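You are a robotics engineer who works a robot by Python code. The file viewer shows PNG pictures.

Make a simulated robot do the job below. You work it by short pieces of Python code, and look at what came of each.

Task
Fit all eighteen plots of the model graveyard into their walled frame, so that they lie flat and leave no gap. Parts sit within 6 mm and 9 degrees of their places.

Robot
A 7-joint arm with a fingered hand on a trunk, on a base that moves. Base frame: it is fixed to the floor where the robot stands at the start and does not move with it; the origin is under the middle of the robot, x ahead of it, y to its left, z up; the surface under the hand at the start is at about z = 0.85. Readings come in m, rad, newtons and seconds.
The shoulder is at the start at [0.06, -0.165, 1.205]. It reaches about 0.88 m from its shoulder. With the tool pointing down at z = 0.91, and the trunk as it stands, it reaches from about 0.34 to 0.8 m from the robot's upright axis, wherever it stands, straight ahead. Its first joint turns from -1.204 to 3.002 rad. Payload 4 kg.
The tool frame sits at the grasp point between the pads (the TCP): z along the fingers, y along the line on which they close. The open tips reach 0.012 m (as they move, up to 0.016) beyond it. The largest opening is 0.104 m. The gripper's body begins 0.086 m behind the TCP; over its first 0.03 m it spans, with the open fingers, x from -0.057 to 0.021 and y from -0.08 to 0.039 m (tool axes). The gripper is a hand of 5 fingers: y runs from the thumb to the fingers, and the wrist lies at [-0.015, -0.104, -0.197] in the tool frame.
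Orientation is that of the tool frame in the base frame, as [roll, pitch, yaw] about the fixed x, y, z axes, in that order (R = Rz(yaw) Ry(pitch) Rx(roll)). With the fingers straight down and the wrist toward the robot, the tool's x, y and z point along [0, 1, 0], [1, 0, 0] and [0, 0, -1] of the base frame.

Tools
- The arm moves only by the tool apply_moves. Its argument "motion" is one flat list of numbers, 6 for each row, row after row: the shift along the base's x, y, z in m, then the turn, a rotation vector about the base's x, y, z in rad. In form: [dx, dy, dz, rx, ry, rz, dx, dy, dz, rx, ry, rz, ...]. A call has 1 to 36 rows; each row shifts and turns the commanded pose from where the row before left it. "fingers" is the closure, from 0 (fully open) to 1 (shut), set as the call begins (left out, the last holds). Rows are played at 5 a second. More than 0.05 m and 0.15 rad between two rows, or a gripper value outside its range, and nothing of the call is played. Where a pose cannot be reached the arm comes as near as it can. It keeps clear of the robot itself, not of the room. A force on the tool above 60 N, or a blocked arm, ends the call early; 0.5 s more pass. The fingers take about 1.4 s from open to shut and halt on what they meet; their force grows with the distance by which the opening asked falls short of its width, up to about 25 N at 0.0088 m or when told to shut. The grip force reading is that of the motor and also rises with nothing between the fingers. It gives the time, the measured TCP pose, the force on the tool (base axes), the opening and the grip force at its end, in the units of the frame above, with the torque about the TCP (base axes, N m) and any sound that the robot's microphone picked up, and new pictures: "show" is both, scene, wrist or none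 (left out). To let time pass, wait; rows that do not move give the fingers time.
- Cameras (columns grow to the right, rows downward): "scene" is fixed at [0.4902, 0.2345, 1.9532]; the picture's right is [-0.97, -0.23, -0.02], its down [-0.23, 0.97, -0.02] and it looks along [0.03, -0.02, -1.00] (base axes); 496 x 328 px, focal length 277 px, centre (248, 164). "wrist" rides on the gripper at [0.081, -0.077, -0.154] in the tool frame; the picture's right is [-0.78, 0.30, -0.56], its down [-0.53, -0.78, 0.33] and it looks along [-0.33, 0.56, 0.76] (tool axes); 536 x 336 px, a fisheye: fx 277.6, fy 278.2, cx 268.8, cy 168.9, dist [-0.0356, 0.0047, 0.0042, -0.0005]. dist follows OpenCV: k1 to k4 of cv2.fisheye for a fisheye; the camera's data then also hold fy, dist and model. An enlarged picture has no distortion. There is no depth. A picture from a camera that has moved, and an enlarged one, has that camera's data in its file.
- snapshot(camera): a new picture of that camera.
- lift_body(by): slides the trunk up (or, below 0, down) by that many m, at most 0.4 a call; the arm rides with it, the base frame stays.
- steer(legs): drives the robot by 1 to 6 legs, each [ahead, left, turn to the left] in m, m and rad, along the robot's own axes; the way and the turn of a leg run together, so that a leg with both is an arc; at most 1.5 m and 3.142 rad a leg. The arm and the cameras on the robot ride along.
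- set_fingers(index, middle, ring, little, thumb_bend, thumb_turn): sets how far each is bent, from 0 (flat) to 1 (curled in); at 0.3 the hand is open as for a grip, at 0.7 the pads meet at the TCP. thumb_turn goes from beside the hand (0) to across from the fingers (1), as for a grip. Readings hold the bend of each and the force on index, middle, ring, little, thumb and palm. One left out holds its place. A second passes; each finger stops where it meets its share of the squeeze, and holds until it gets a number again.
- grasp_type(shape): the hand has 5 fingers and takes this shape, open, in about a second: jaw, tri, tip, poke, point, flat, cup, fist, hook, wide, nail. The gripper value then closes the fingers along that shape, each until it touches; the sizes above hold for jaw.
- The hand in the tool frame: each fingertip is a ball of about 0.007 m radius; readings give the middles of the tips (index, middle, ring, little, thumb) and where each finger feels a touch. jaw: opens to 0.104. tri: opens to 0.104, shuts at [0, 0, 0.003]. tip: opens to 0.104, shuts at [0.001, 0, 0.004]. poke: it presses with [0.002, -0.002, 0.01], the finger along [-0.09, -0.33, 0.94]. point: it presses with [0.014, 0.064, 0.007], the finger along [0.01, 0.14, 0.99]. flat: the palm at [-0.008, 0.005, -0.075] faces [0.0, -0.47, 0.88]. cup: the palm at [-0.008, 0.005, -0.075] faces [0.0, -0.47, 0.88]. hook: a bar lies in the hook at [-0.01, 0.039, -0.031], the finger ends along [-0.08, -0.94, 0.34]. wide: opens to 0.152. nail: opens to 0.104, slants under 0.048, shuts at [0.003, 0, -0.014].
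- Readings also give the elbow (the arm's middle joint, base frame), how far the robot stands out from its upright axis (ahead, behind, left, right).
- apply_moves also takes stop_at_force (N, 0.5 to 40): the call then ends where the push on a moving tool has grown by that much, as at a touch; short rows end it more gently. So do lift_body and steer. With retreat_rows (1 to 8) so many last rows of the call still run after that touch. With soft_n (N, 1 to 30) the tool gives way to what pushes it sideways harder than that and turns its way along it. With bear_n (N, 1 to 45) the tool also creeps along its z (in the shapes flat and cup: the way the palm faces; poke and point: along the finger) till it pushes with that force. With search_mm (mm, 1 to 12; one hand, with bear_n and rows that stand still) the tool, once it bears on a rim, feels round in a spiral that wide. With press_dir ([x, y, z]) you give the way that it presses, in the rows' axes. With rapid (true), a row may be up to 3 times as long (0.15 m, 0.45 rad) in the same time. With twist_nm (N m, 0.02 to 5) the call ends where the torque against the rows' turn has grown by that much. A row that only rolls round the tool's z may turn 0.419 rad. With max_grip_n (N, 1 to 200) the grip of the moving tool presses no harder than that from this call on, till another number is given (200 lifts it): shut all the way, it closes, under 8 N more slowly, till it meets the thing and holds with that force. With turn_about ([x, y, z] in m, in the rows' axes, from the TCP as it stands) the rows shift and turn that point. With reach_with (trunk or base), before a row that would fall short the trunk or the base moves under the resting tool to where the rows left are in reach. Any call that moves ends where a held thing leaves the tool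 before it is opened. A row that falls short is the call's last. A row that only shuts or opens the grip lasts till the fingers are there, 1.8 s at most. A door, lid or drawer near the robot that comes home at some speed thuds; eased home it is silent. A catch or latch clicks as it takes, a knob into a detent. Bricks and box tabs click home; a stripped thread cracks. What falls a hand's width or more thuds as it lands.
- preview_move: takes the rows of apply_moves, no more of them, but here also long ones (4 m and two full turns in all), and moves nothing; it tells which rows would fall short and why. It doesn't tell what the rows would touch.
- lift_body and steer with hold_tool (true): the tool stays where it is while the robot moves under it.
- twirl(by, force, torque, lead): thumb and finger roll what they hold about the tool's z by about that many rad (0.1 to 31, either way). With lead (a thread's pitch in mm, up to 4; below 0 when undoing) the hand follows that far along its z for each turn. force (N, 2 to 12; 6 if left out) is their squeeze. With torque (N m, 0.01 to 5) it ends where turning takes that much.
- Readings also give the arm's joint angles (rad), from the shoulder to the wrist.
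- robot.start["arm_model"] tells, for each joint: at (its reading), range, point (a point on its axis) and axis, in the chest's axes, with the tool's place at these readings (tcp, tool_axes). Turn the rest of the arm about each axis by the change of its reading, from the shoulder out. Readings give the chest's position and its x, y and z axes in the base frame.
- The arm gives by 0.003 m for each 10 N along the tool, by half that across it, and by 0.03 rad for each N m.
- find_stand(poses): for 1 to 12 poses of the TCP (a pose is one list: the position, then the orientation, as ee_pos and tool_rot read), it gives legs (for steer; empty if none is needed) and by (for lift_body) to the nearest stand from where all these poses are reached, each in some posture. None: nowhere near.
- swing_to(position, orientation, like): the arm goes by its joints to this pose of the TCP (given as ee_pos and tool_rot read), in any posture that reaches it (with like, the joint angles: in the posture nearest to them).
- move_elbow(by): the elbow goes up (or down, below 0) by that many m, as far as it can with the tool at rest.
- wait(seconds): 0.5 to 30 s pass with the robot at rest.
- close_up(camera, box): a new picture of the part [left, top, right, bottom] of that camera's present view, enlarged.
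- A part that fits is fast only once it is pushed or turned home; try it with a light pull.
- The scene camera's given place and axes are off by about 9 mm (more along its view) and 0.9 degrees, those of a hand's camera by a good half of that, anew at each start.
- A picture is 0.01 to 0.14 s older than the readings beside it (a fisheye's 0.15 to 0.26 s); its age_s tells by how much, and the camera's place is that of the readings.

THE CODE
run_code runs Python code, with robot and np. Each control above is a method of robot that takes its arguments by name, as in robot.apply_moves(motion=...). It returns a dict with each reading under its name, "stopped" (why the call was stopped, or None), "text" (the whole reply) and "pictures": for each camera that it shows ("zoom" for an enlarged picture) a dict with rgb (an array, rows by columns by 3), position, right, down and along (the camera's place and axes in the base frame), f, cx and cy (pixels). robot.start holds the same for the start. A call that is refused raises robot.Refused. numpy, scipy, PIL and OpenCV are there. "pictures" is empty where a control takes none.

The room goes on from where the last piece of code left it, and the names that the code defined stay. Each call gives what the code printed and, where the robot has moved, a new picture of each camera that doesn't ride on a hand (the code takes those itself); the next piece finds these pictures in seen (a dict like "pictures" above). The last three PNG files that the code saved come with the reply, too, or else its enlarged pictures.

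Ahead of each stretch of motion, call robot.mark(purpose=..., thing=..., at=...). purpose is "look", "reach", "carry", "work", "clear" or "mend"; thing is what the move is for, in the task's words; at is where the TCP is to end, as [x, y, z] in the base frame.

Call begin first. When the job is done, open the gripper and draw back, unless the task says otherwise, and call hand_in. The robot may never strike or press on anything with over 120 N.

Request:
begin()

```text
The code runs in /workdir/runs/start0.
time: 0.0
ee_pos: [0.5384, -0.1556, 1.0932]
tool_rot: [-3.14, -0.001, 1.571]
contact_force: [0.4, 0.3, 0.3]
moment: [-0.04, 0.0, 0.01]
width: 0.1035
grip_force: 0.1
shape: jaw
bend: [0.3, 0.3, 0.3, 0.3, 0.3, 0.97]
finger forces: [0.0, 0.0, 0.1, 0.0, 0.0, 0.1]
fingertips: [[0.0056, 0.0582, 0.0037], [-0.0107, 0.0594, 0.0035], [-0.0284, 0.0592, 0.0003], [-0.043, 0.0564, -0.0201], [0.0, -0.0597, 0.0022]]
joint angles: [0.942, 0.541, -0.414, 2.037, 0.681, -2.016, 0.639]
elbow: [0.3099, -0.3318, 1.0467]
trunk travel left (down, up): [-0.7, 0.21]
robot x, y, heading: [-0.0034, 0.003, -0.002]
stands out: [0.614, 0.24, 0.24, 0.412]
chest position: [0.0019, -0.0028, 1.2045]
chest axes: [[1.0, 0.0, -0.0026], [0.0, 1.0, 0.0024], [0.0026, -0.0024, 1.0]]
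at 0 s; pictures: scene
```

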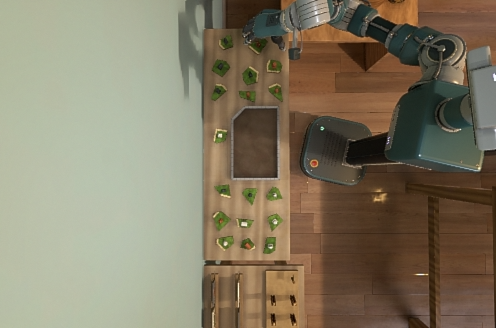

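```python
import json
print(robot.start.keys())
for k,v in robot.start.items():
    if k not in('pictures','text'): print(k, v)
p=robot.start['pictures']['scene']
print({k:v for k,v in p.items() if k!='rgb'})
r=robot.close_up(camera='scene', box=[195,20,305,110])
print(r['text'])
z=r['pictures']['zoom']
print({k:v for k,v in z.items() if k!='rgb'}, z['rgb'].shape)
r=robot.close_up(camera='scene', box=[195,95,305,185])
r=robot.close_up(camera='scene', box=[195,175,305,265])
```

```text
dict_keys(['stopped', 'text', 'time', 'ee_pos', 'tool_rot', 'contact_force', 'moment', 'width', 'grip_force', 'shape', 'bend', 'finger forces', 'fingertips', 'joint angles', 'elbow', 'trunk travel left (down, up)', 'robot x, y, heading', 'stands out', 'chest position', 'chest axes', 'pictures', 'arm_model'])
stopped None
time 0.0
ee_pos [0.5384, -0.1556, 1.0932]
tool_rot [-3.14, -0.001, 1.571]
contact_force [0.4, 0.3, 0.3]
moment [-0.04, 0.0, 0.01]
width 0.1035
grip_force 0.1
shape jaw
bend [0.3, 0.3, 0.3, 0.3, 0.3, 0.97]
finger forces [0.0, 0.0, 0.1, 0.0, 0.0, 0.1]
fingertips [[0.0056, 0.0582, 0.0037], [-0.0107, 0.0594, 0.0035], [-0.0284, 0.0592, 0.0003], [-0.043, 0.0564, -0.0201], [0.0, -0.0597, 0.0022]]
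joint angles [0.942, 0.541, -0.414, 2.037, 0.681, -2.016, 0.639]
elbow [0.3099, -0.3318, 1.0467]
trunk travel left (down, up) [-0.7, 0.21]
robot x, y, heading [-0.0034, 0.003, -0.002]
stands out [0.614, 0.24, 0.24, 0.412]
chest position [0.0019, -0.0028, 1.2045]
chest axes [[1.0, 0.0, -0.0026], [0.0, 1.0, 0.0024], [0.0026, -0.0024, 1.0]]
arm_model {'at': [0.94318, 0.54192, -0.41399, 2.03628, 0.68033, -2.01516, 0.63897], 'range': [[-1.15192, 2.96706], [-0.40143, 2.56563], [-2.56563, 2.56563], [0.03491, 2.51327], [-2.86234, 2.86234], [-2.00713, 2.00713], [-3.00197, 3.00197]], 'point': [[0.0569, -0.0921, 0.0003], [0.0569, -0.1621, 0.0004], [0.1277, -0.2149, -0.0506], [0.3072, -0.331, -0.1572], [0.3584, -0.2817, -0.0808], [0.4274, -0.1639, 0.0887], [0.4607, -0.164, 0.0449]], 'axis': [[0.0, -1.0, 0.0024], [-0.5851, -0.0019, -0.811], [0.6948, -0.5169, -0.5001], [-0.1476, -0.783, 0.6043], [0.3171, 0.5413, 0.7787], [0.4746, -0.8015, 0.3638], [0.605, -0.0031, -0.7962]], 'slides': [False, False, False, False, False, False, False], 'tcp': [0.5326, -0.1496, -0.1082], 'tool_axes': [[0.0003, 1.0, -0.0037], [1.0, -0.0003, 0.004], [0.004, -0.0037, -1.0]]}
{'position': array([0.4902, 0.2345, 1.9532]), 'right': array([-0.9739, -0.2256, -0.0238]), 'down': array([-0.2251,  0.9741, -0.0235]), 'along': array([ 0.0285, -0.0175, -0.9994]), 'f': 276.7, 'cx': 248.0, 'cy': 164.0, 'age_s': 0.089}
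3.64 times; it has an f, cx and cy of its own
{'position': array([0.4902, 0.2345, 1.9532]), 'right': array([-0.9739, -0.2256, -0.0238]), 'down': array([-0.2251,  0.9741, -0.0235]), 'along': array([ 0.0285, -0.0175, -0.9994]), 'f': 1008.3, 'cx': 240.7, 'cy': 524.8, 'age_s': 0.089} (328, 496, 3)
at 0 s; pictures: 002_zoom.png, 003_zoom.png, 004_zoom.png
```

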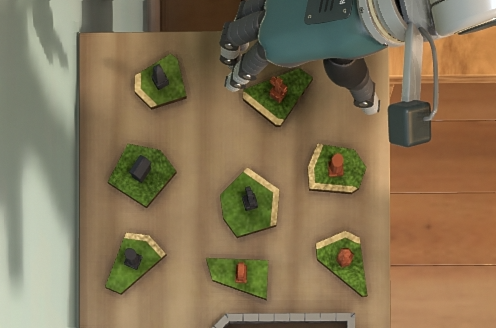

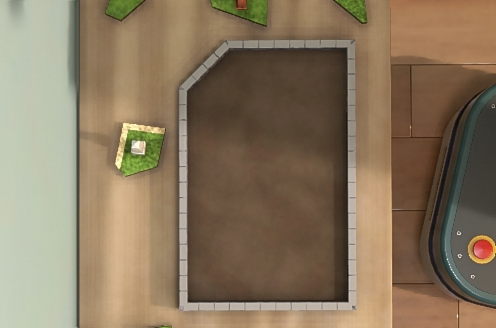

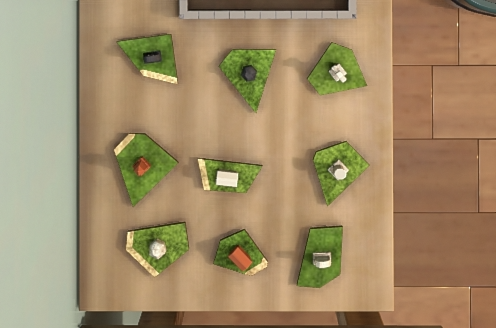

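```python
import cv2, pickle
from PIL import Image
def zoom(cam, box):
    r=robot.close_up(camera=cam, box=box)
    return r['pictures']['zoom']
tiles=[]
for y0 in range(20,260,40):
    for x0 in (195,225):
        z=zoom('scene',[x0,y0,x0+82,y0+54])
        tiles.append(z)
print([ (t['f'],t['cx'],t['cy']) for t in tiles], tiles[0]['rgb'].shape)
pickle.dump(tiles,open('tiles0.pkl','wb'))
Image.fromarray(tiles[0]['rgb']).resize((1488,984),Image.LANCZOS).save('a.png')
```

```text
[(1673.6, 320.6, 871.7), (1673.6, 139.1, 871.7), (1673.6, 320.6, 629.8), (1673.6, 139.1, 629.8), (1673.6, 320.6, 387.8), (1673.6, 139.1, 387.8), (1673.6, 320.6, 145.9), (1673.6, 139.1, 145.9), (1673.6, 320.6, -96.1), (1673.6, 139.1, -96.1), (1673.6, 320.6, -338.0), (1673.6, 139.1, -338.0)] (328, 496, 3)
at 0 s; pictures: a.png
```

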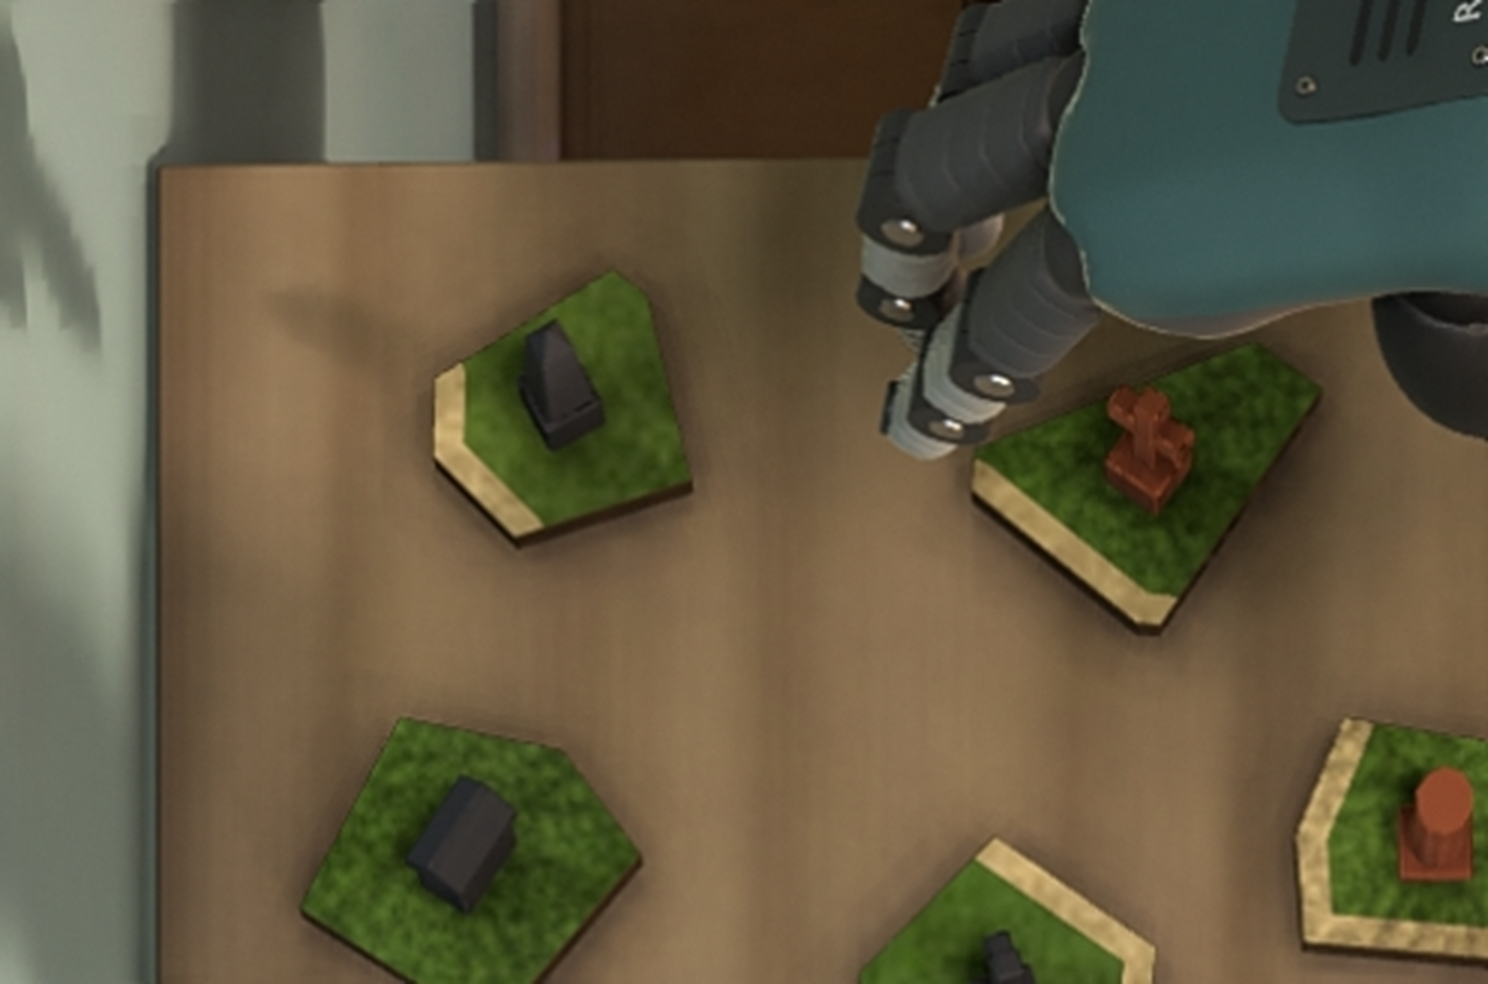

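```python
F=1673.6
def mosaic(n=3, ys=range(20,260,40), xs=(195,225)):
    # mosaic pixel (U,V) <-> ray ((U-CX)/F,(V-CY)/F)
    CX,CY=330.0,880.0
    W,H=700,1580
    acc=np.zeros((H,W,3));wt=np.zeros((H,W))
    for y0 in ys:
        for x0 in xs:
            for k in range(n):
                z=zoom('scene',[x0,y0,x0+82,y0+54])
                s=F/z['f']
                M=np.array([[s,0,CX-s*z['cx']],[0,s,CY-s*z['cy']]])
                im=cv2.warpAffine(z['rgb'].astype(np.float32),M,(W,H),flags=cv2.INTER_CUBIC)
                w0=np.zeros((328,496),np.float32); w0[4:-4,4:-4]=1
                w0=cv2.distanceTransform(w0.astype(np.uint8),cv2.DIST_L2,3).clip(0,30)/30
                w=cv2.warpAffine(w0,M,(W,H))
                acc+=im*w[...,None];wt+=w
    return (acc/np.maximum(wt,1e-6)[...,None]).clip(0,255)
M0=mosaic(3)
np.save('M0.npy',M0)
Image.fromarray(M0.astype(np.uint8)).save('m0.png')
r=robot.snapshot(camera='wrist')
w=r['pictures']['wrist']; print({k:v for k,v in w.items() if k!='rgb'})
W0=w
Image.fromarray(w['rgb']).resize((1072,672),Image.LANCZOS).save('w.png')
```

```text
{'position': array([ 0.4625, -0.0728,  1.2476]), 'right': array([ 0.2967, -0.7756,  0.5572]), 'down': array([-0.7759, -0.536 , -0.3329]), 'along': array([ 0.5568, -0.3335, -0.7607]), 'f': 277.6, 'cx': 268.8, 'cy': 168.9, 'fy': 278.2, 'dist': array([-0.0356,  0.0047,  0.0042, -0.0005]), 'model': 'fisheye', 'age_s': 0.171}
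at 0 s; pictures: m0.png, w.png
```

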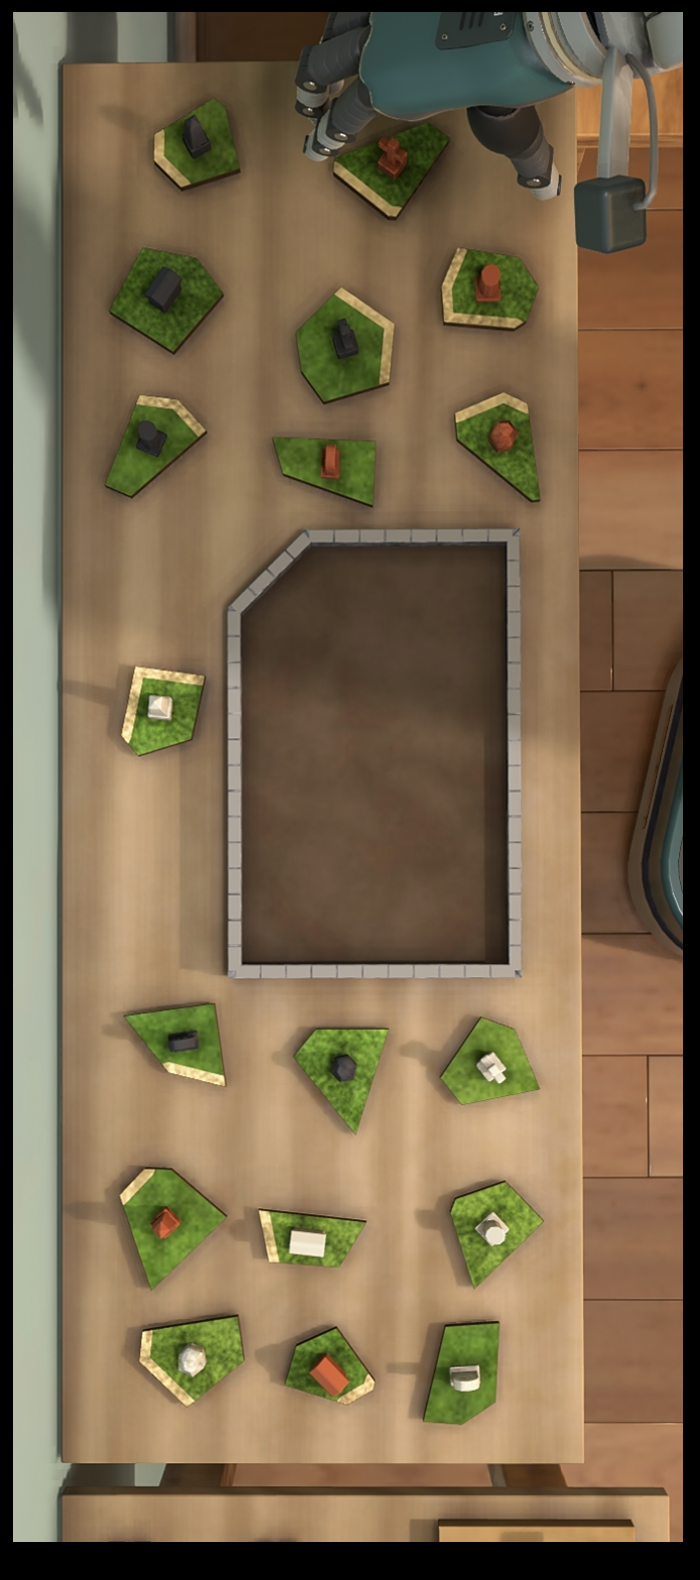

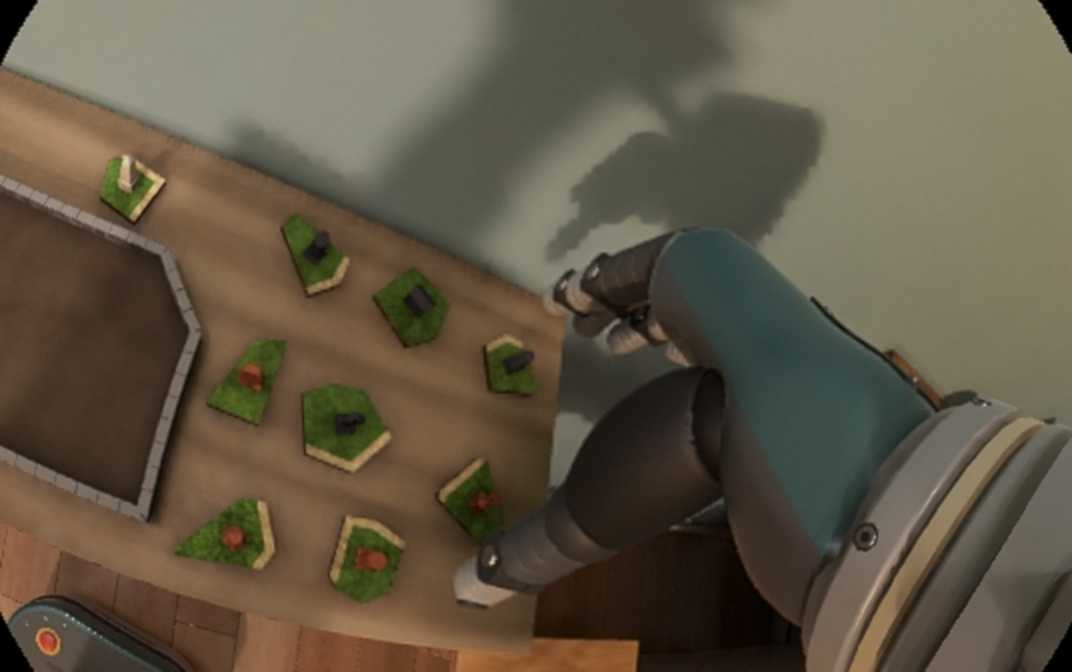

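```python
cent=[(198,143),(392,165),(166,298),(346,346),(489,288),(155,443),(327,468),(499,445),(162,710),
(180,1043),(342,1075),(490,1062),(170,1226),(310,1238),(495,1232),(192,1360),(330,1366),(462,1372)]
def sheet(idx,S=4,R=70,fn='s.png',polys=None,M=None):
    M=M0 if M is None else M
    ims=[]
    for i in idx:
        u,v=cent[i]
        A=np.array([[S,0,-(u-R)*S],[0,S,-(v-R)*S]],float)
        c=cv2.warpAffine(M.astype(np.float32),A,(2*R*S,2*R*S),flags=cv2.INTER_CUBIC).clip(0,255)
        c=(255*(c/255)**0.8).astype(np.uint8).copy()
        cv2.putText(c,f'{i} o=({u-R},{v-R})',(5,20),0,0.6,(255,255,255),2)
        if polys is not None:
            P=(np.array(polys[i])-[u-R,v-R])*S
            for k,q in enumerate(P):
                cv2.circle(c,tuple(np.round(q*16).astype(int)),3*16,(255,0,0),1,cv2.LINE_AA,4)
                cv2.putText(c,str(k),tuple((q+[6,-6]).astype(int)),0,0.5,(255,255,255),1)
            cv2.polylines(c,[np.round(P*16).astype(np.int32)],True,(255,0,255),1,cv2.LINE_AA,4)
        ims.append(c)
    rows=[np.hstack(ims[k:k+3]) for k in range(0,len(ims),3)]
    Image.fromarray(np.vstack(rows)).save(fn)
sheet(range(0,6),fn='s0.png');sheet(range(6,12),fn='s1.png');sheet(range(12,18),fn='s2.png')
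```

```text
at 0 s; pictures: s0.png, s1.png, s2.png
```

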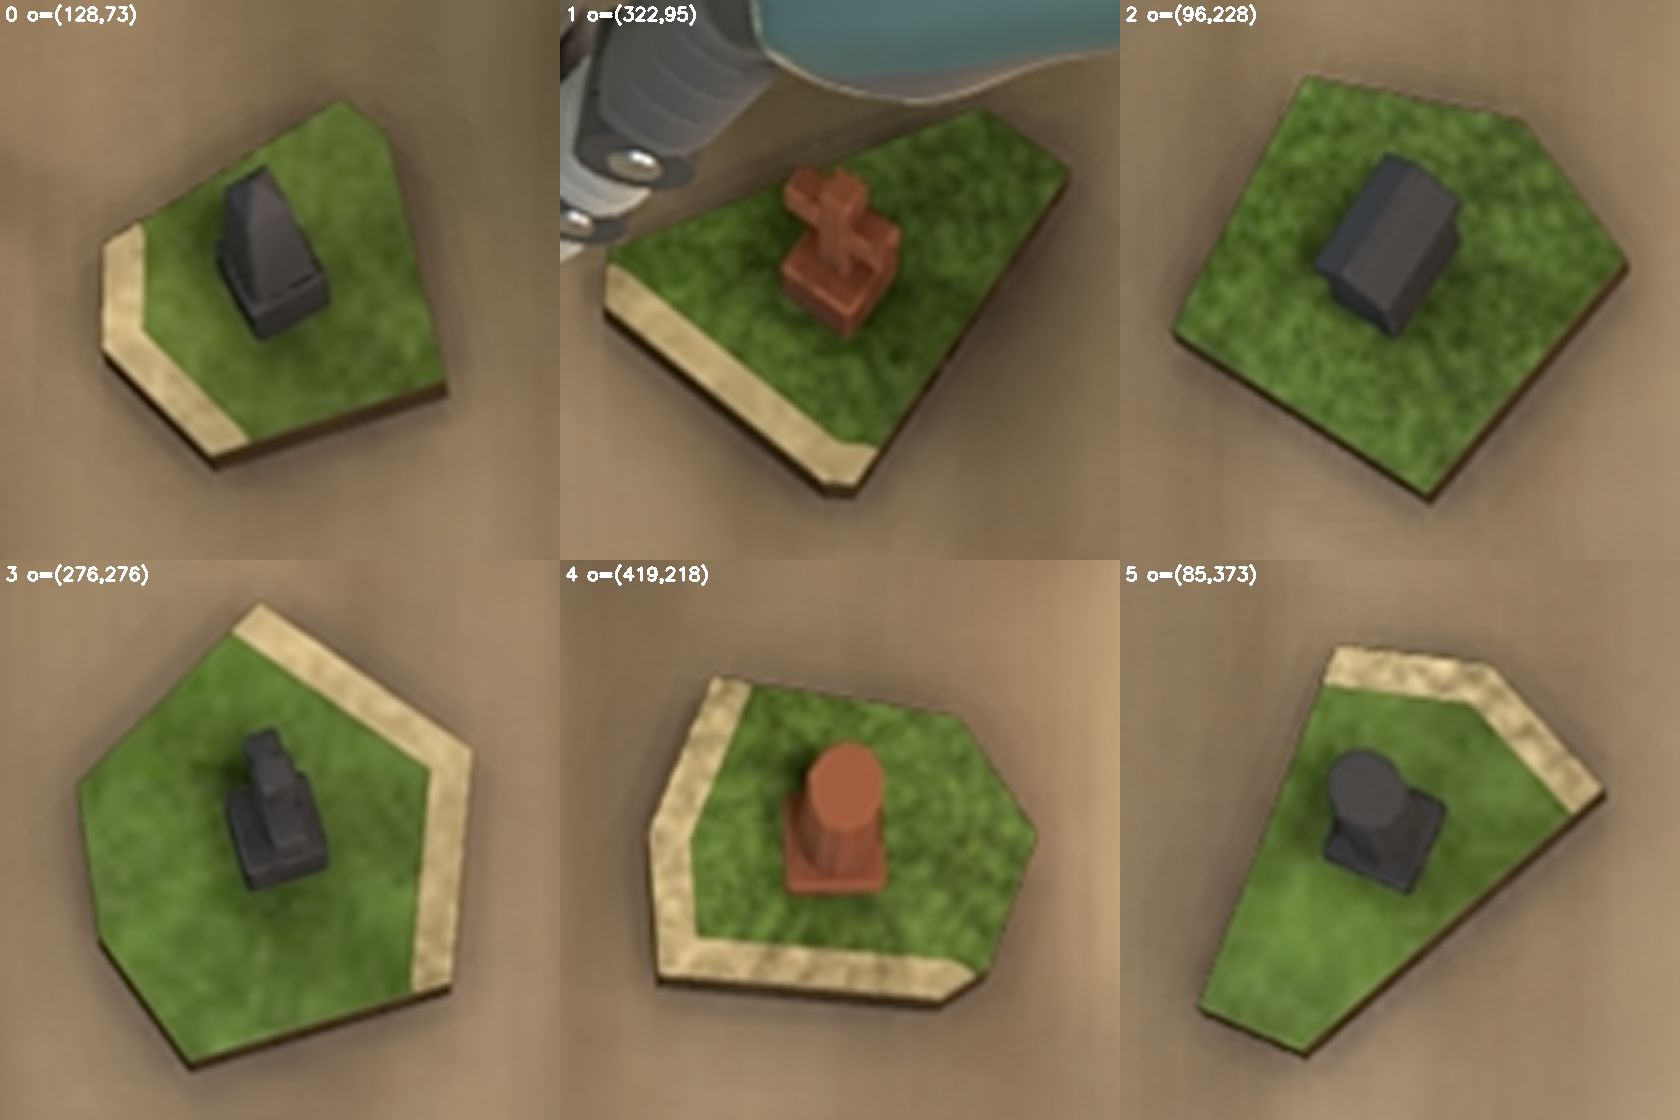

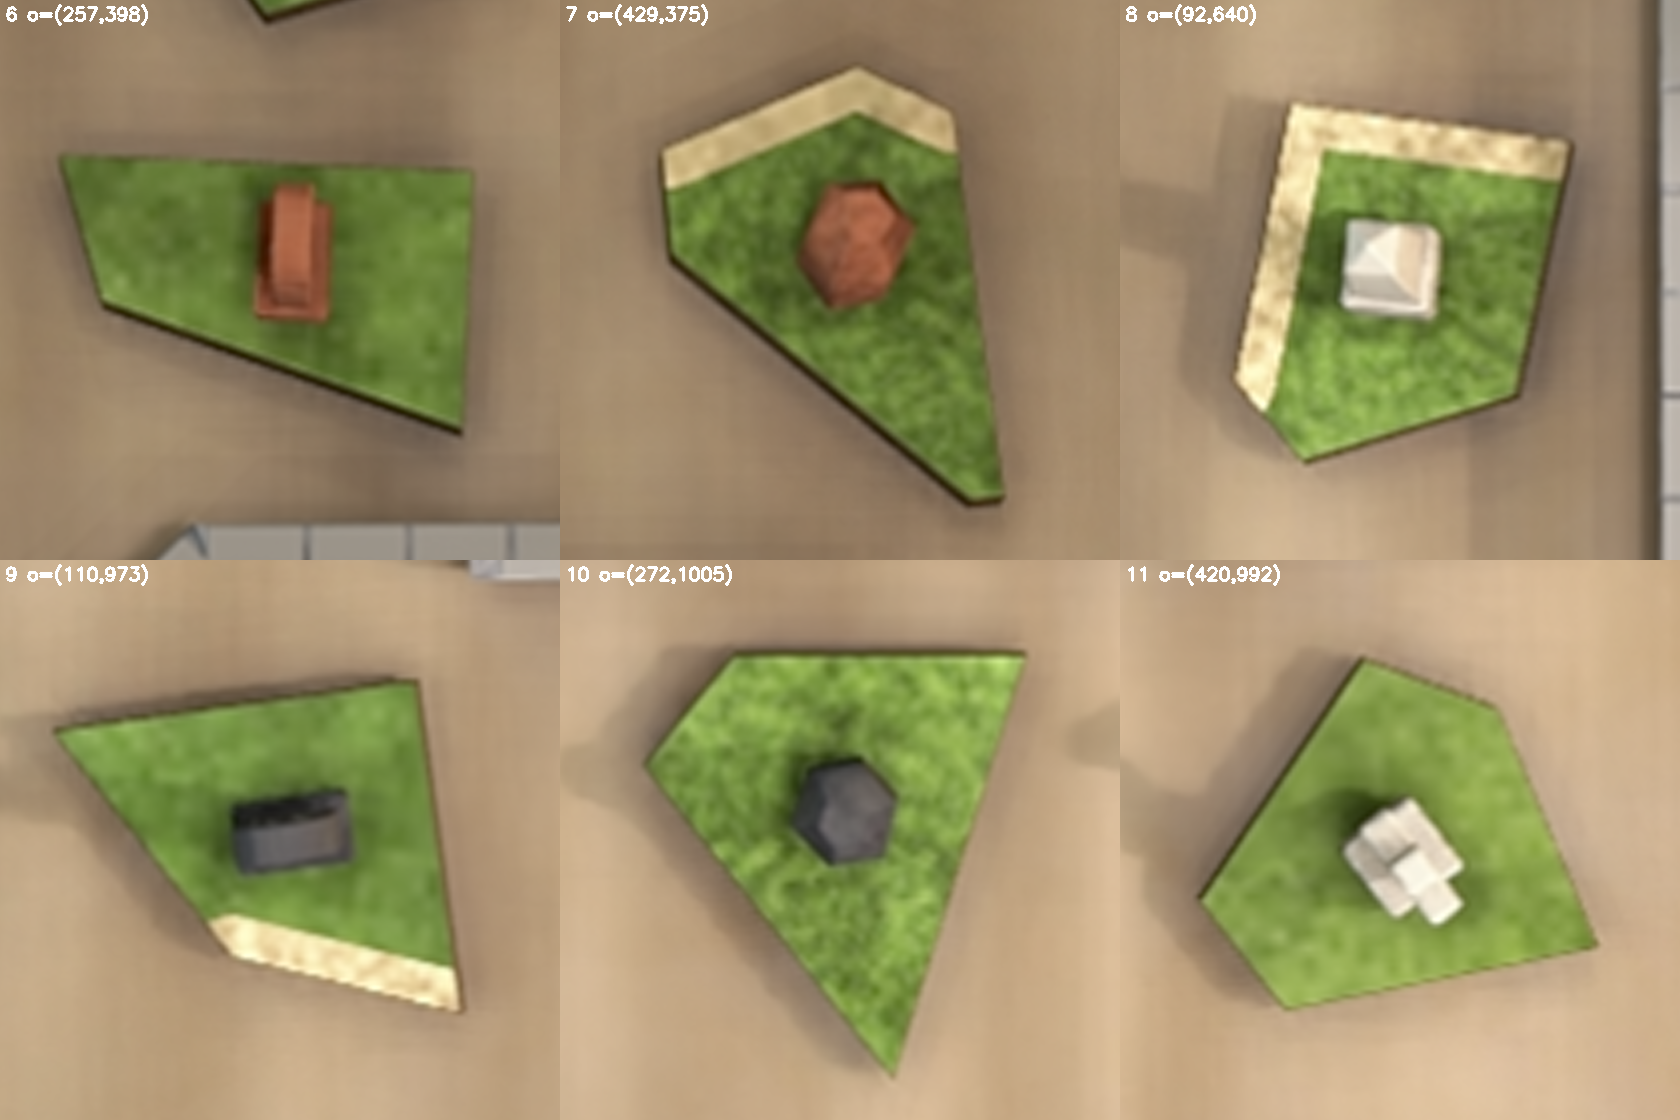

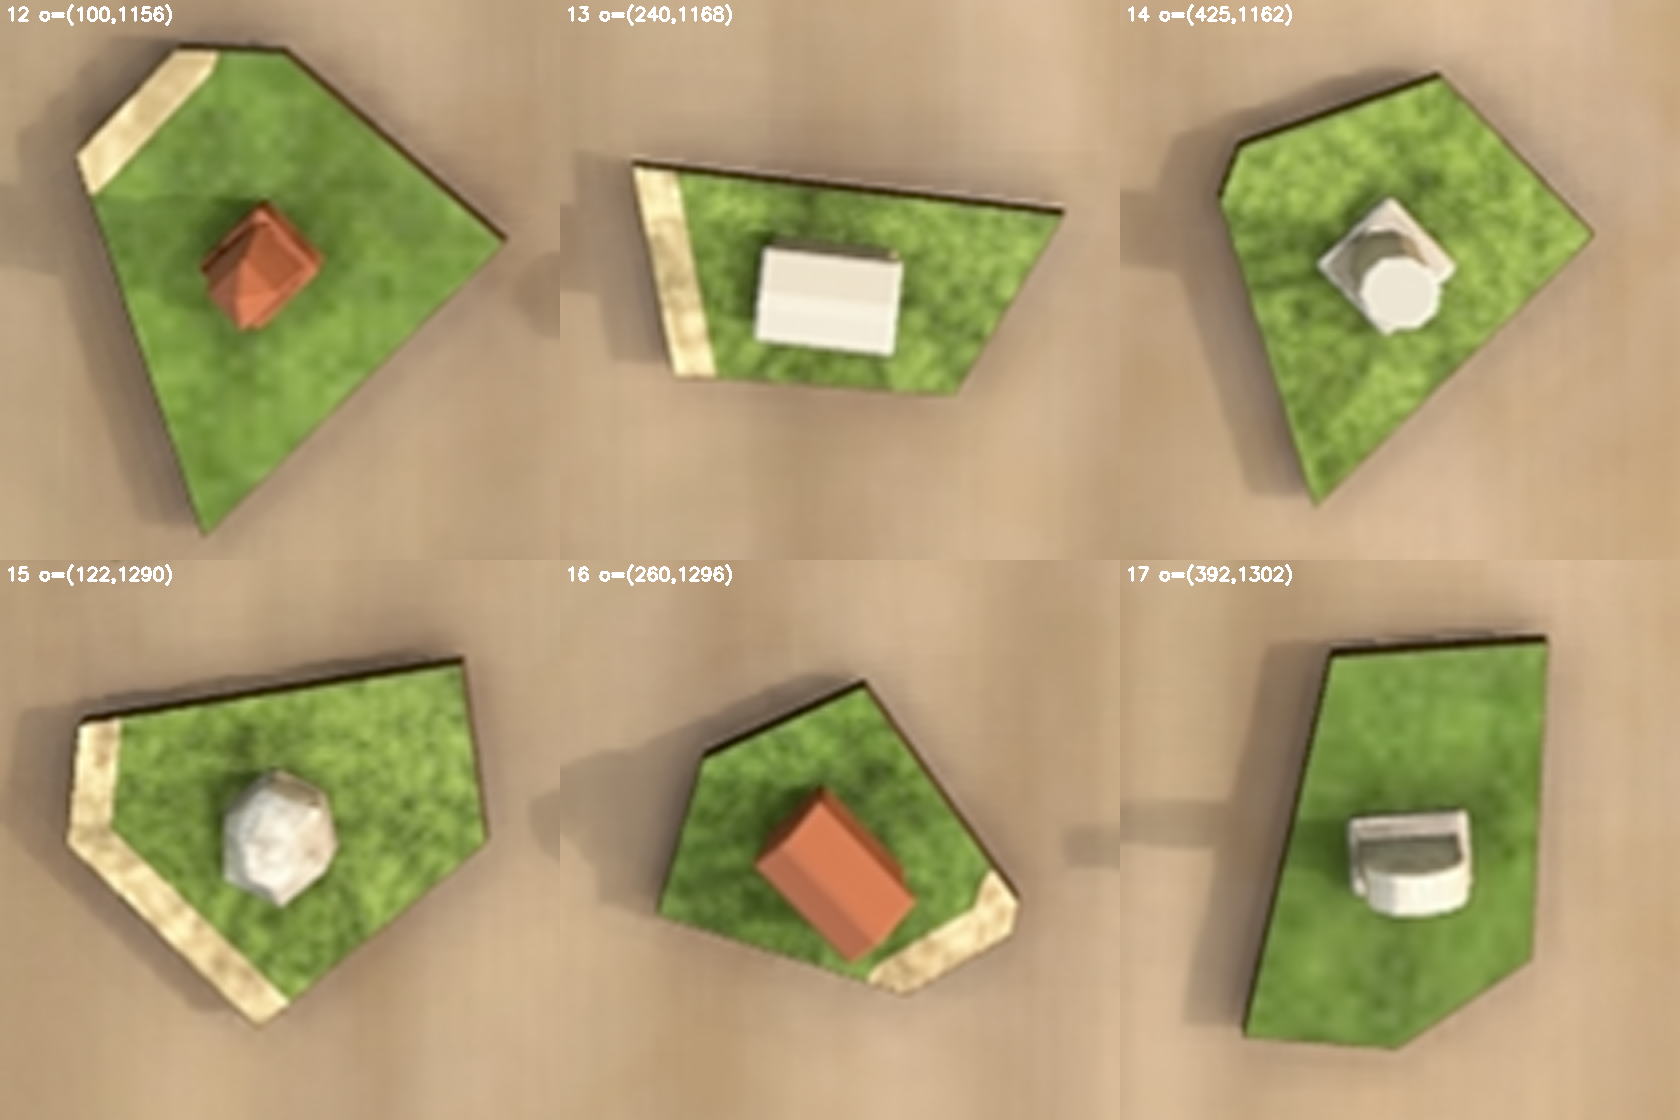

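```python
raw=[
[(342,99),(387,133),(446,381),(214,455),(103,343),(103,243)],
[(985,107),(1070,169),(855,483),(826,482),(604,306),(608,251)],
[(1305,75),(1523,118),(1627,260),(1429,491),(1173,328)],
[(260,603),(472,750),(450,984),(191,1060),(99,934),(77,787)],
[(716,676),(961,716),(1038,836),(986,972),(943,1000),(658,975),(649,830)],
[(1338,645),(1491,664),(1603,789),(1305,1048),(1199,1003)],
[(61,156),(473,171),(461,426),(103,299)],
[(857,67),(952,111),(1003,493),(970,497),(672,254),(662,151)],
[(1293,103),(1569,142),(1517,394),(1305,459),(1234,379)],
[(55,733),(416,683),(461,1011),(231,955)],
[(735,656),(1025,656),(893,1077),(646,765)],
[(1364,660),(1500,709),(1598,944),(1287,1009),(1202,899)],
[(178,50),(285,52),(503,241),(204,535),(77,157)],
[(634,167),(1062,216),(958,397),(676,376)],
[(1438,78),(1593,235),(1317,506),(1220,201),(1241,149)],
[(82,724),(462,665),(488,841),(260,1027),(67,842)],
[(863,687),(1018,904),(1014,934),(906,995),(658,913),(704,759)],
[(1332,658),(1547,644),(1533,958),(1396,1049),(1244,1035)]]
pathE={0:[3,4],1:[2,3],3:[0,1],4:[3,4,5,6],5:[0,1],7:[5,0],8:[4,0],9:[2],12:[4],13:[3],15:[3,4],16:[1,2]}
polyU=[]
for i,p in enumerate(raw):
    c=np.array([(i%3)*560,((i%6)//3)*560])
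    polyU.append((np.array(p)-c)/4+np.array(cent[i])-70)
sheet(range(0,6),fn='s0.png',polys=polyU)
# frame corners
fc=[(308,540),(510,540),(510,965),(240,965),(240,610),(70,70)]
ims=[]
for (u,v) in fc:
    S=10;R=28
    A=np.array([[S,0,-(u-R)*S],[0,S,-(v-R)*S]],float)
    c=cv2.warpAffine(M0.astype(np.float32),A,(2*R*S,2*R*S),flags=cv2.INTER_CUBIC).clip(0,255)
    c=(255*(c/255)**0.7).astype(np.uint8).copy()
    cv2.putText(c,f'o=({u-R},{v-R})',(5,20),0,0.6,(255,255,255),2)
    ims.append(c)
Image.fromarray(np.vstack([np.hstack(ims[:3]),np.hstack(ims[3:])])).save('s1.png')
```

```text
at 0 s; pictures: s0.png, s1.png
```

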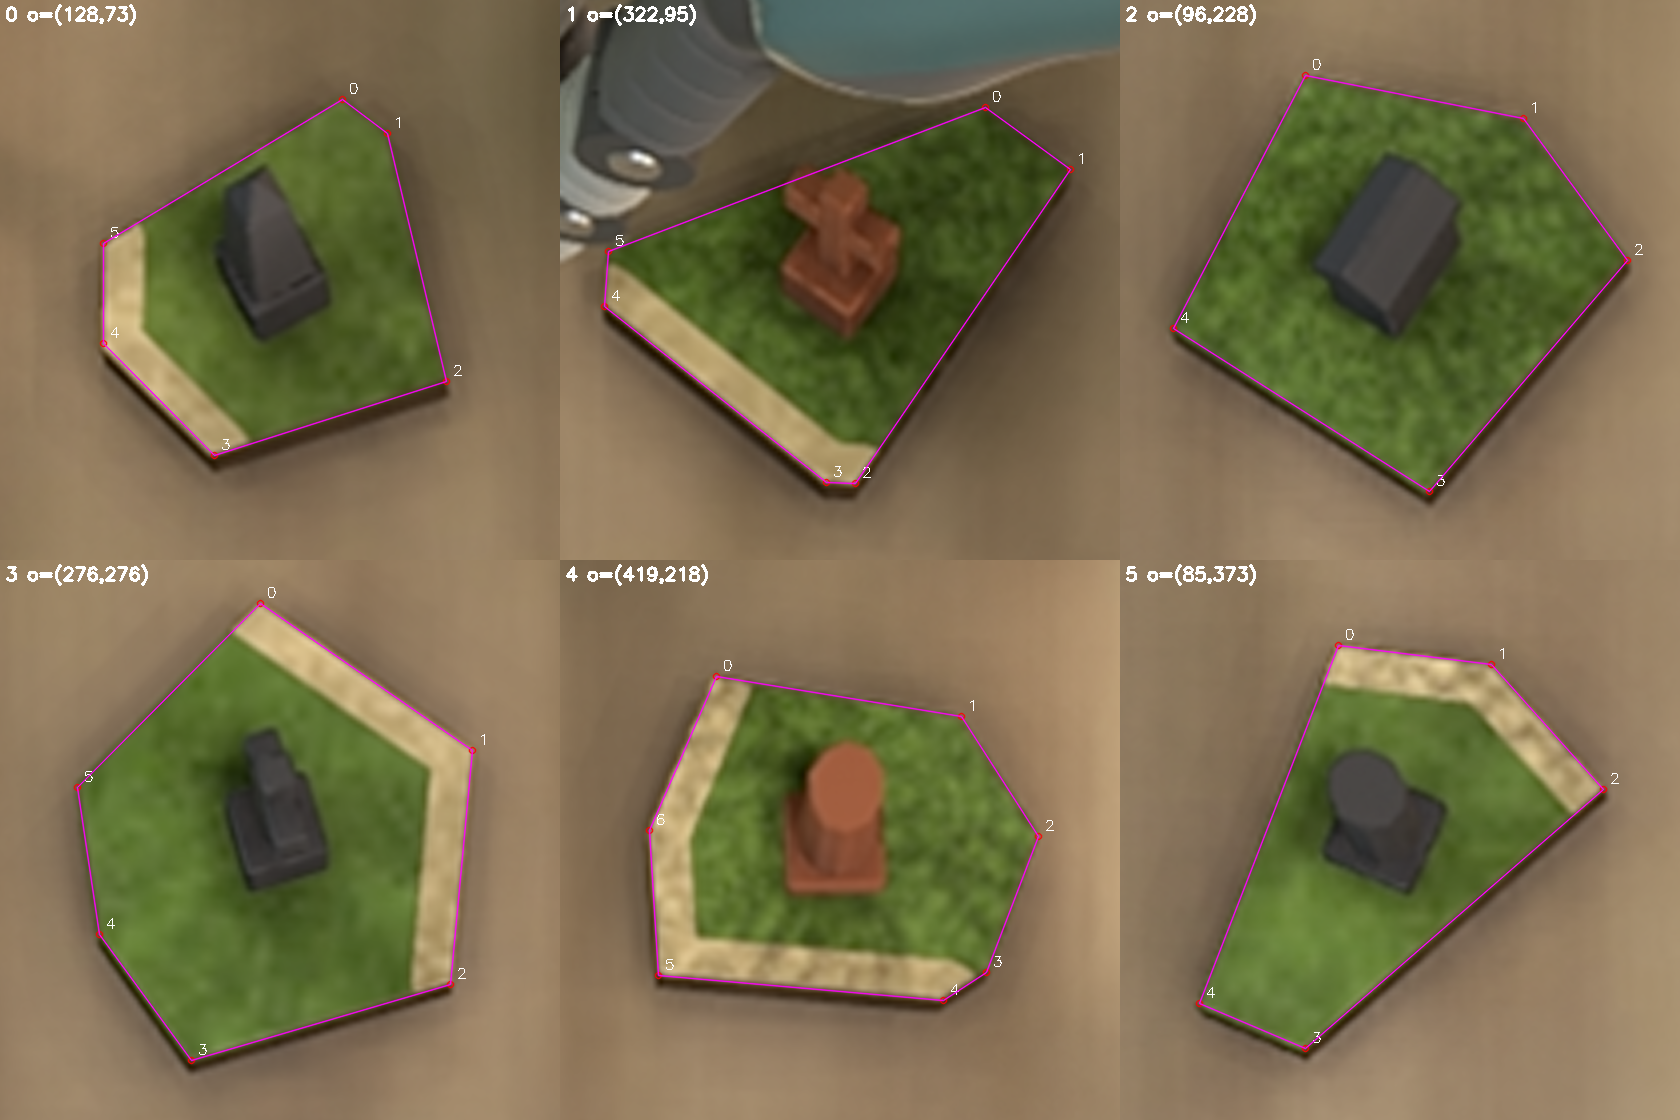

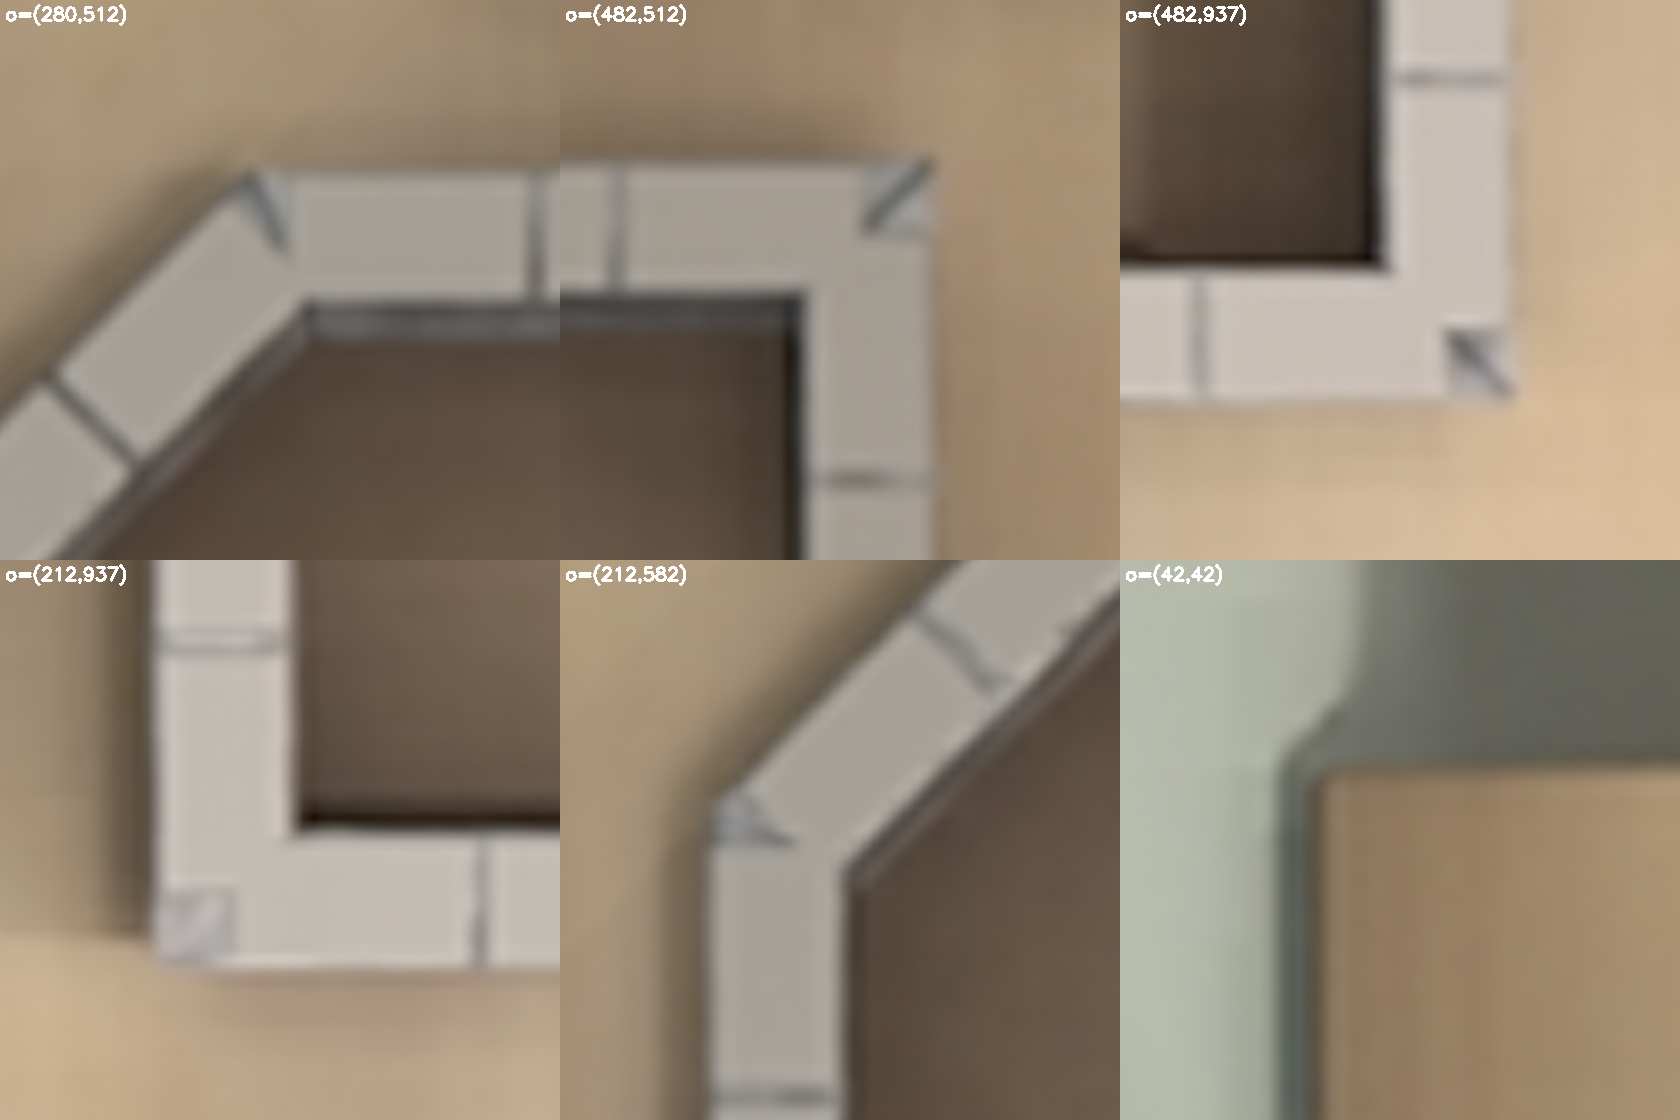

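```python
from scipy.spatial.transform import Rotation as Rot
from scipy.optimize import least_squares
np.set_printoptions(precision=4,suppress=True,linewidth=170)
sc=robot.start['pictures']['scene']
Rs0=np.array([sc['right'],sc['down'],sc['along']]).T
u_,_,vt=np.linalg.svd(Rs0);Rs0=u_@vt
ps0=np.array(sc['position'])
CX,CY=330.,880.
def m2w(UV,z,R=None,p=None):
    R=Rs0 if R is None else R; p=ps0 if p is None else p
    UV=np.atleast_2d(UV)
    d=np.c_[(UV[:,0]-CX)/F,(UV[:,1]-CY)/F,np.ones(len(UV))]@R.T
    return p+d*((z-p[2])/d[:,2])[:,None]
frameU=np.array([(310.3,541.8),(506.6,541.1),(508.8,963.9),(241.5,964.3),(240.5,612.9)])
def area(P): return 0.5*np.sum(P[:,0]*np.roll(P[:,1],-1)-P[:,1]*np.roll(P[:,0],-1))
def angs(P):
    a=np.roll(P,1,0)-P;b=np.roll(P,-1,0)-P
    return np.degrees(np.arccos((a*b).sum(1)/np.linalg.norm(a,axis=1)/np.linalg.norm(b,axis=1)))
def lens(P): return np.linalg.norm(np.roll(P,-1,0)-P,axis=1)
PW=[m2w(p,0.858)[:,:2] for p in polyU]
FW=m2w(frameU,0.868)[:,:2]
print('frame',FW,area(FW),lens(FW),angs(FW))
for i,P in enumerate(PW): print(i,P.mean(0),round(area(P)*1e6),np.round(lens(P)*1000,1),np.round(angs(P),1),pathE.get(i))
print(sum(area(P) for P in PW),sum(lens(P).sum() for P in PW))
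try:
    import shapely; print(shapely.__version__)
except Exception as e: print(e)
import os; print(os.cpu_count())
```

```text
frame [[ 0.5834  0.0035]
 [ 0.459  -0.0251]
 [ 0.3963  0.2423]
 [ 0.5648  0.2817]
 [ 0.6173  0.0589]] -0.04658204930591462 [0.1277 0.2747 0.173  0.2289 0.065 ] [134.3827  90.2582  89.9679  90.1126 135.2786]
0 [ 0.7195 -0.2413] -2226 [ 9.5 42.8 40.3 26.5 16.8 46.2] [111.4 141.   94.  117.  135.9 120.7] [3, 4]
1 [ 0.5899 -0.2506] -2514 [17.5 63.   4.8 47.2  9.2 66.5] [122.6  92.5 121.8 143.5 124.9 114.7] [2, 3]
2 [ 0.7133 -0.1401] -3097 [37.  29.4 50.3 50.7 47.4] [105.7 137.7 103.5  97.7  95.5] None
3 [ 0.5937 -0.1274] -3393 [42.8 39.  44.4 25.9 24.7 42.8] [ 99.5 119.9 111.4 109.7 152.7 126.7] [0, 1]
4 [ 0.5051 -0.1858] -2682 [40.9 23.7 24.1  8.4 47.  24.1 27.8] [103.6 132.  127.  143.9 141.5  99.  153.1] [3, 4, 5, 6]
5 [ 0.7017 -0.0411] -2377 [25.6 28.  65.1 19.1 63.6] [103.5 139.1  89.3 115.7  92.3] [0, 1]
6 [ 0.5862 -0.0512] -2061 [68.  42.2 62.7 24.8] [ 71.2  89.8  72.8 126.2] None
7 [ 0.4764 -0.0916] -2309 [17.2 63.7  5.4 63.4 17.1 34.8] [131.5 122.8  89.3 133.7 135.1 107.7] [5, 0]
8 [0.6565 0.1343] -2341 [46.  42.4 36.5 17.7 46.5] [ 93.7  86.7 118.5 114.7 126.4] [4, 0]
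9 [0.5911 0.3419] -2169 [59.8 54.  38.8 46.4] [ 59.3  90.   68.6 142.2] [2]
10 [0.4894 0.33  ] -2350 [47.4 71.9 64.8 23. ] [129.3  72.4  56.  102.2] None
11 [0.3945 0.3084] -2230 [23.5 41.3 51.7 22.6 47.1] [104.4 132.3  79.4 115.8 108.1] None
12 [0.5798 0.4486] -2984 [17.5 47.  68.4 64.8 24. ] [132.5 140.3  85.1  64.4 117.8] [4]
13 [0.4823 0.4473] -1859 [70.2 33.9 46.1 34.6] [ 72.2  66.3 116.  105.4] [3]
14 [0.373  0.4083] -2263 [35.6 62.8 51.7  9.1 34. ] [114.8  89.7  63.2 140.3 132.1] None
15 [0.5405 0.5375] -2593 [62.8 28.8 47.9 43.4 19.3] [106.2  89.5 120.7  97.5 126.1] [3, 4]
16 [0.4459 0.5265] -1779 [43.   4.9 20.2 42.4 26.  28.4] [101.3 136.5 127.3 132.6  91.1 131.2] [1, 2]
17 [0.3632 0.5113] -2418 [34.9 50.7 26.7 24.7 62.6] [107.3  83.3 126.4 141.5  81.6] None
-0.04364441320975147 3.569506911015766
No module named 'shapely'
2
at 0 s; pictures: none, as the robot has not moved
```

```python
def ccw(P): return P if area(P)>0 else P[::-1]
def offset(P,d):
    s=np.sign(area(P)); e=np.roll(P,-1,0)-P; e/=np.linalg.norm(e,axis=1)[:,None]
    n=s*np.c_[e[:,1],-e[:,0]]; c=(n*P).sum(1)+d
    return np.array([np.linalg.solve(np.array([n[k-1],n[k]]),[c[k-1],c[k]]) for k in range(len(P))])
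def centroid(P):
    Q=np.roll(P,-1,0);cr=P[:,0]*Q[:,1]-P[:,1]*Q[:,0]
    return ((P+Q)*cr[:,None]).sum(0)/(3*cr.sum())
def R2(a): return np.array([[np.cos(a),-np.sin(a)],[np.sin(a),np.cos(a)]])
PO=[offset(P-centroid(P),0.00065)*1000 for P in PW]   # all clockwise, mm
FO=offset(FW,-0.00065)*1000
def inter(A,B): 
    return cv2.intersectConvexConvex(A.astype(np.float32),B.astype(np.float32))[0]
def hp(P):
    e=np.roll(P,-1,0)-P; e/=np.linalg.norm(e,axis=1)[:,None]
    n=np.sign(area(P))*np.c_[e[:,1],-e[:,0]]; return n,(n*P).sum(1)
def pen(A,B):
    n,c=hp(A); a=((B@n.T-c).min(0)).max()
    n,c=hp(B); b=((A@n.T-c).min(0)).max()
    return -max(a,b)
nF,cF=hp(FO)
def outside(A): return (A@nF.T-cF).max()
def isp(i,k): return k in pathE.get(i,[])
def open_edges(pl):
    E=[(i,k,P[k],P[(k+1)%len(P)]) for i,P in pl.items() for k in range(len(P))]
    out=[]
    for (i,k,a,b) in E:
        if np.any((np.abs(nF@a-cF)<2.5)&(np.abs(nF@b-cF)<2.5)): continue
        if any(j!=i and np.linalg.norm(a-d)<3.5 and np.linalg.norm(b-c)<3.5 for (j,l,c,d) in E): continue
        out.append((i,k,a,b))
    return out
def kabsch(A,B):
    ca,cb=A.mean(0),B.mean(0);H=(A-ca).T@(B-cb)
    th=np.arctan2(H[0,1]-H[1,0],H[0,0]+H[1,1]); return th,cb-R2(th)@ca
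def cands(pl,e):
    i,k,a,b=e;L=np.linalg.norm(a-b);res=[]
    for j in range(18):
        if j in pl: continue
        P=PO[j];Ls=lens(P)
        for l in range(len(P)):
            if abs(Ls[l]-L)<2.0 and isp(j,l)==isp(i,k):
                th,t=kabsch(np.array([P[l],P[(l+1)%len(P)]]),np.array([b,a]))
                Q=P@R2(th).T+t
                if outside(Q)<3 and all(pen(Q,B)<3 for B in pl.values()): res.append((j,Q))
    return res
best=[{}];sols=[]
import time
t0=time.time()
def dfs(pl):
    if time.time()-t0>100: return
    if len(pl)>len(best[0]): best[0]=dict(pl)
    if len(pl)==18: sols.append(dict(pl));return
    oe=[e for e in open_edges(pl) if np.linalg.norm(e[2]-e[3])>15]
    if not oe: return
    cs=min((cands(pl,e) for e in oe),key=len)
    for j,Q in cs:
        pl[j]=Q;dfs(pl);del pl[j]
aF=angs(FO)
for c in (1,2,3):
  for j in range(18):
    A=angs(PO[j])
    for l in range(len(A)):
        if abs(A[l]-aF[c])<2:
            P=PO[j];n=len(P)
            un=lambda v:v/np.linalg.norm(v)
            th,t=kabsch(np.array([un(P[l-1]-P[l]),[0,0],un(P[(l+1)%n]-P[l])]),np.array([un(FO[c-1]-FO[c]),[0,0],un(FO[(c+1)%5]-FO[c])]))
            Q=(P-P[l])@R2(th).T+FO[c]
            dfs({j:Q})
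    
print(len(best[0]),len(sols),time.time()-t0)
def draw(pl,fn='sol.png'):
    im=np.full((900,1200,3),255,np.uint8)
    T=lambda P:np.round(np.c_[600-(P[:,1]-128)*3.4,450-(P[:,0]-510)*3.4]).astype(np.int32)
    cv2.polylines(im,[T(FO)],True,(0,0,0),2)
    for i,P in pl.items():
        cv2.polylines(im,[T(P)],True,(0,140,0),1,cv2.LINE_AA)
        for k in pathE.get(i,[]): 
            q=T(np.array([P[k],P[(k+1)%len(P)]]));cv2.line(im,tuple(q[0]),tuple(q[1]),(230,160,0),3)
        cv2.putText(im,str(i),tuple(T(centroid(P)[None])[0]),0,0.8,(0,0,255),2)
    Image.fromarray(im).save(fn)
draw(best[0])
```

```text
14 0 2.725585699081421
at 0 s; pictures: sol.png
```

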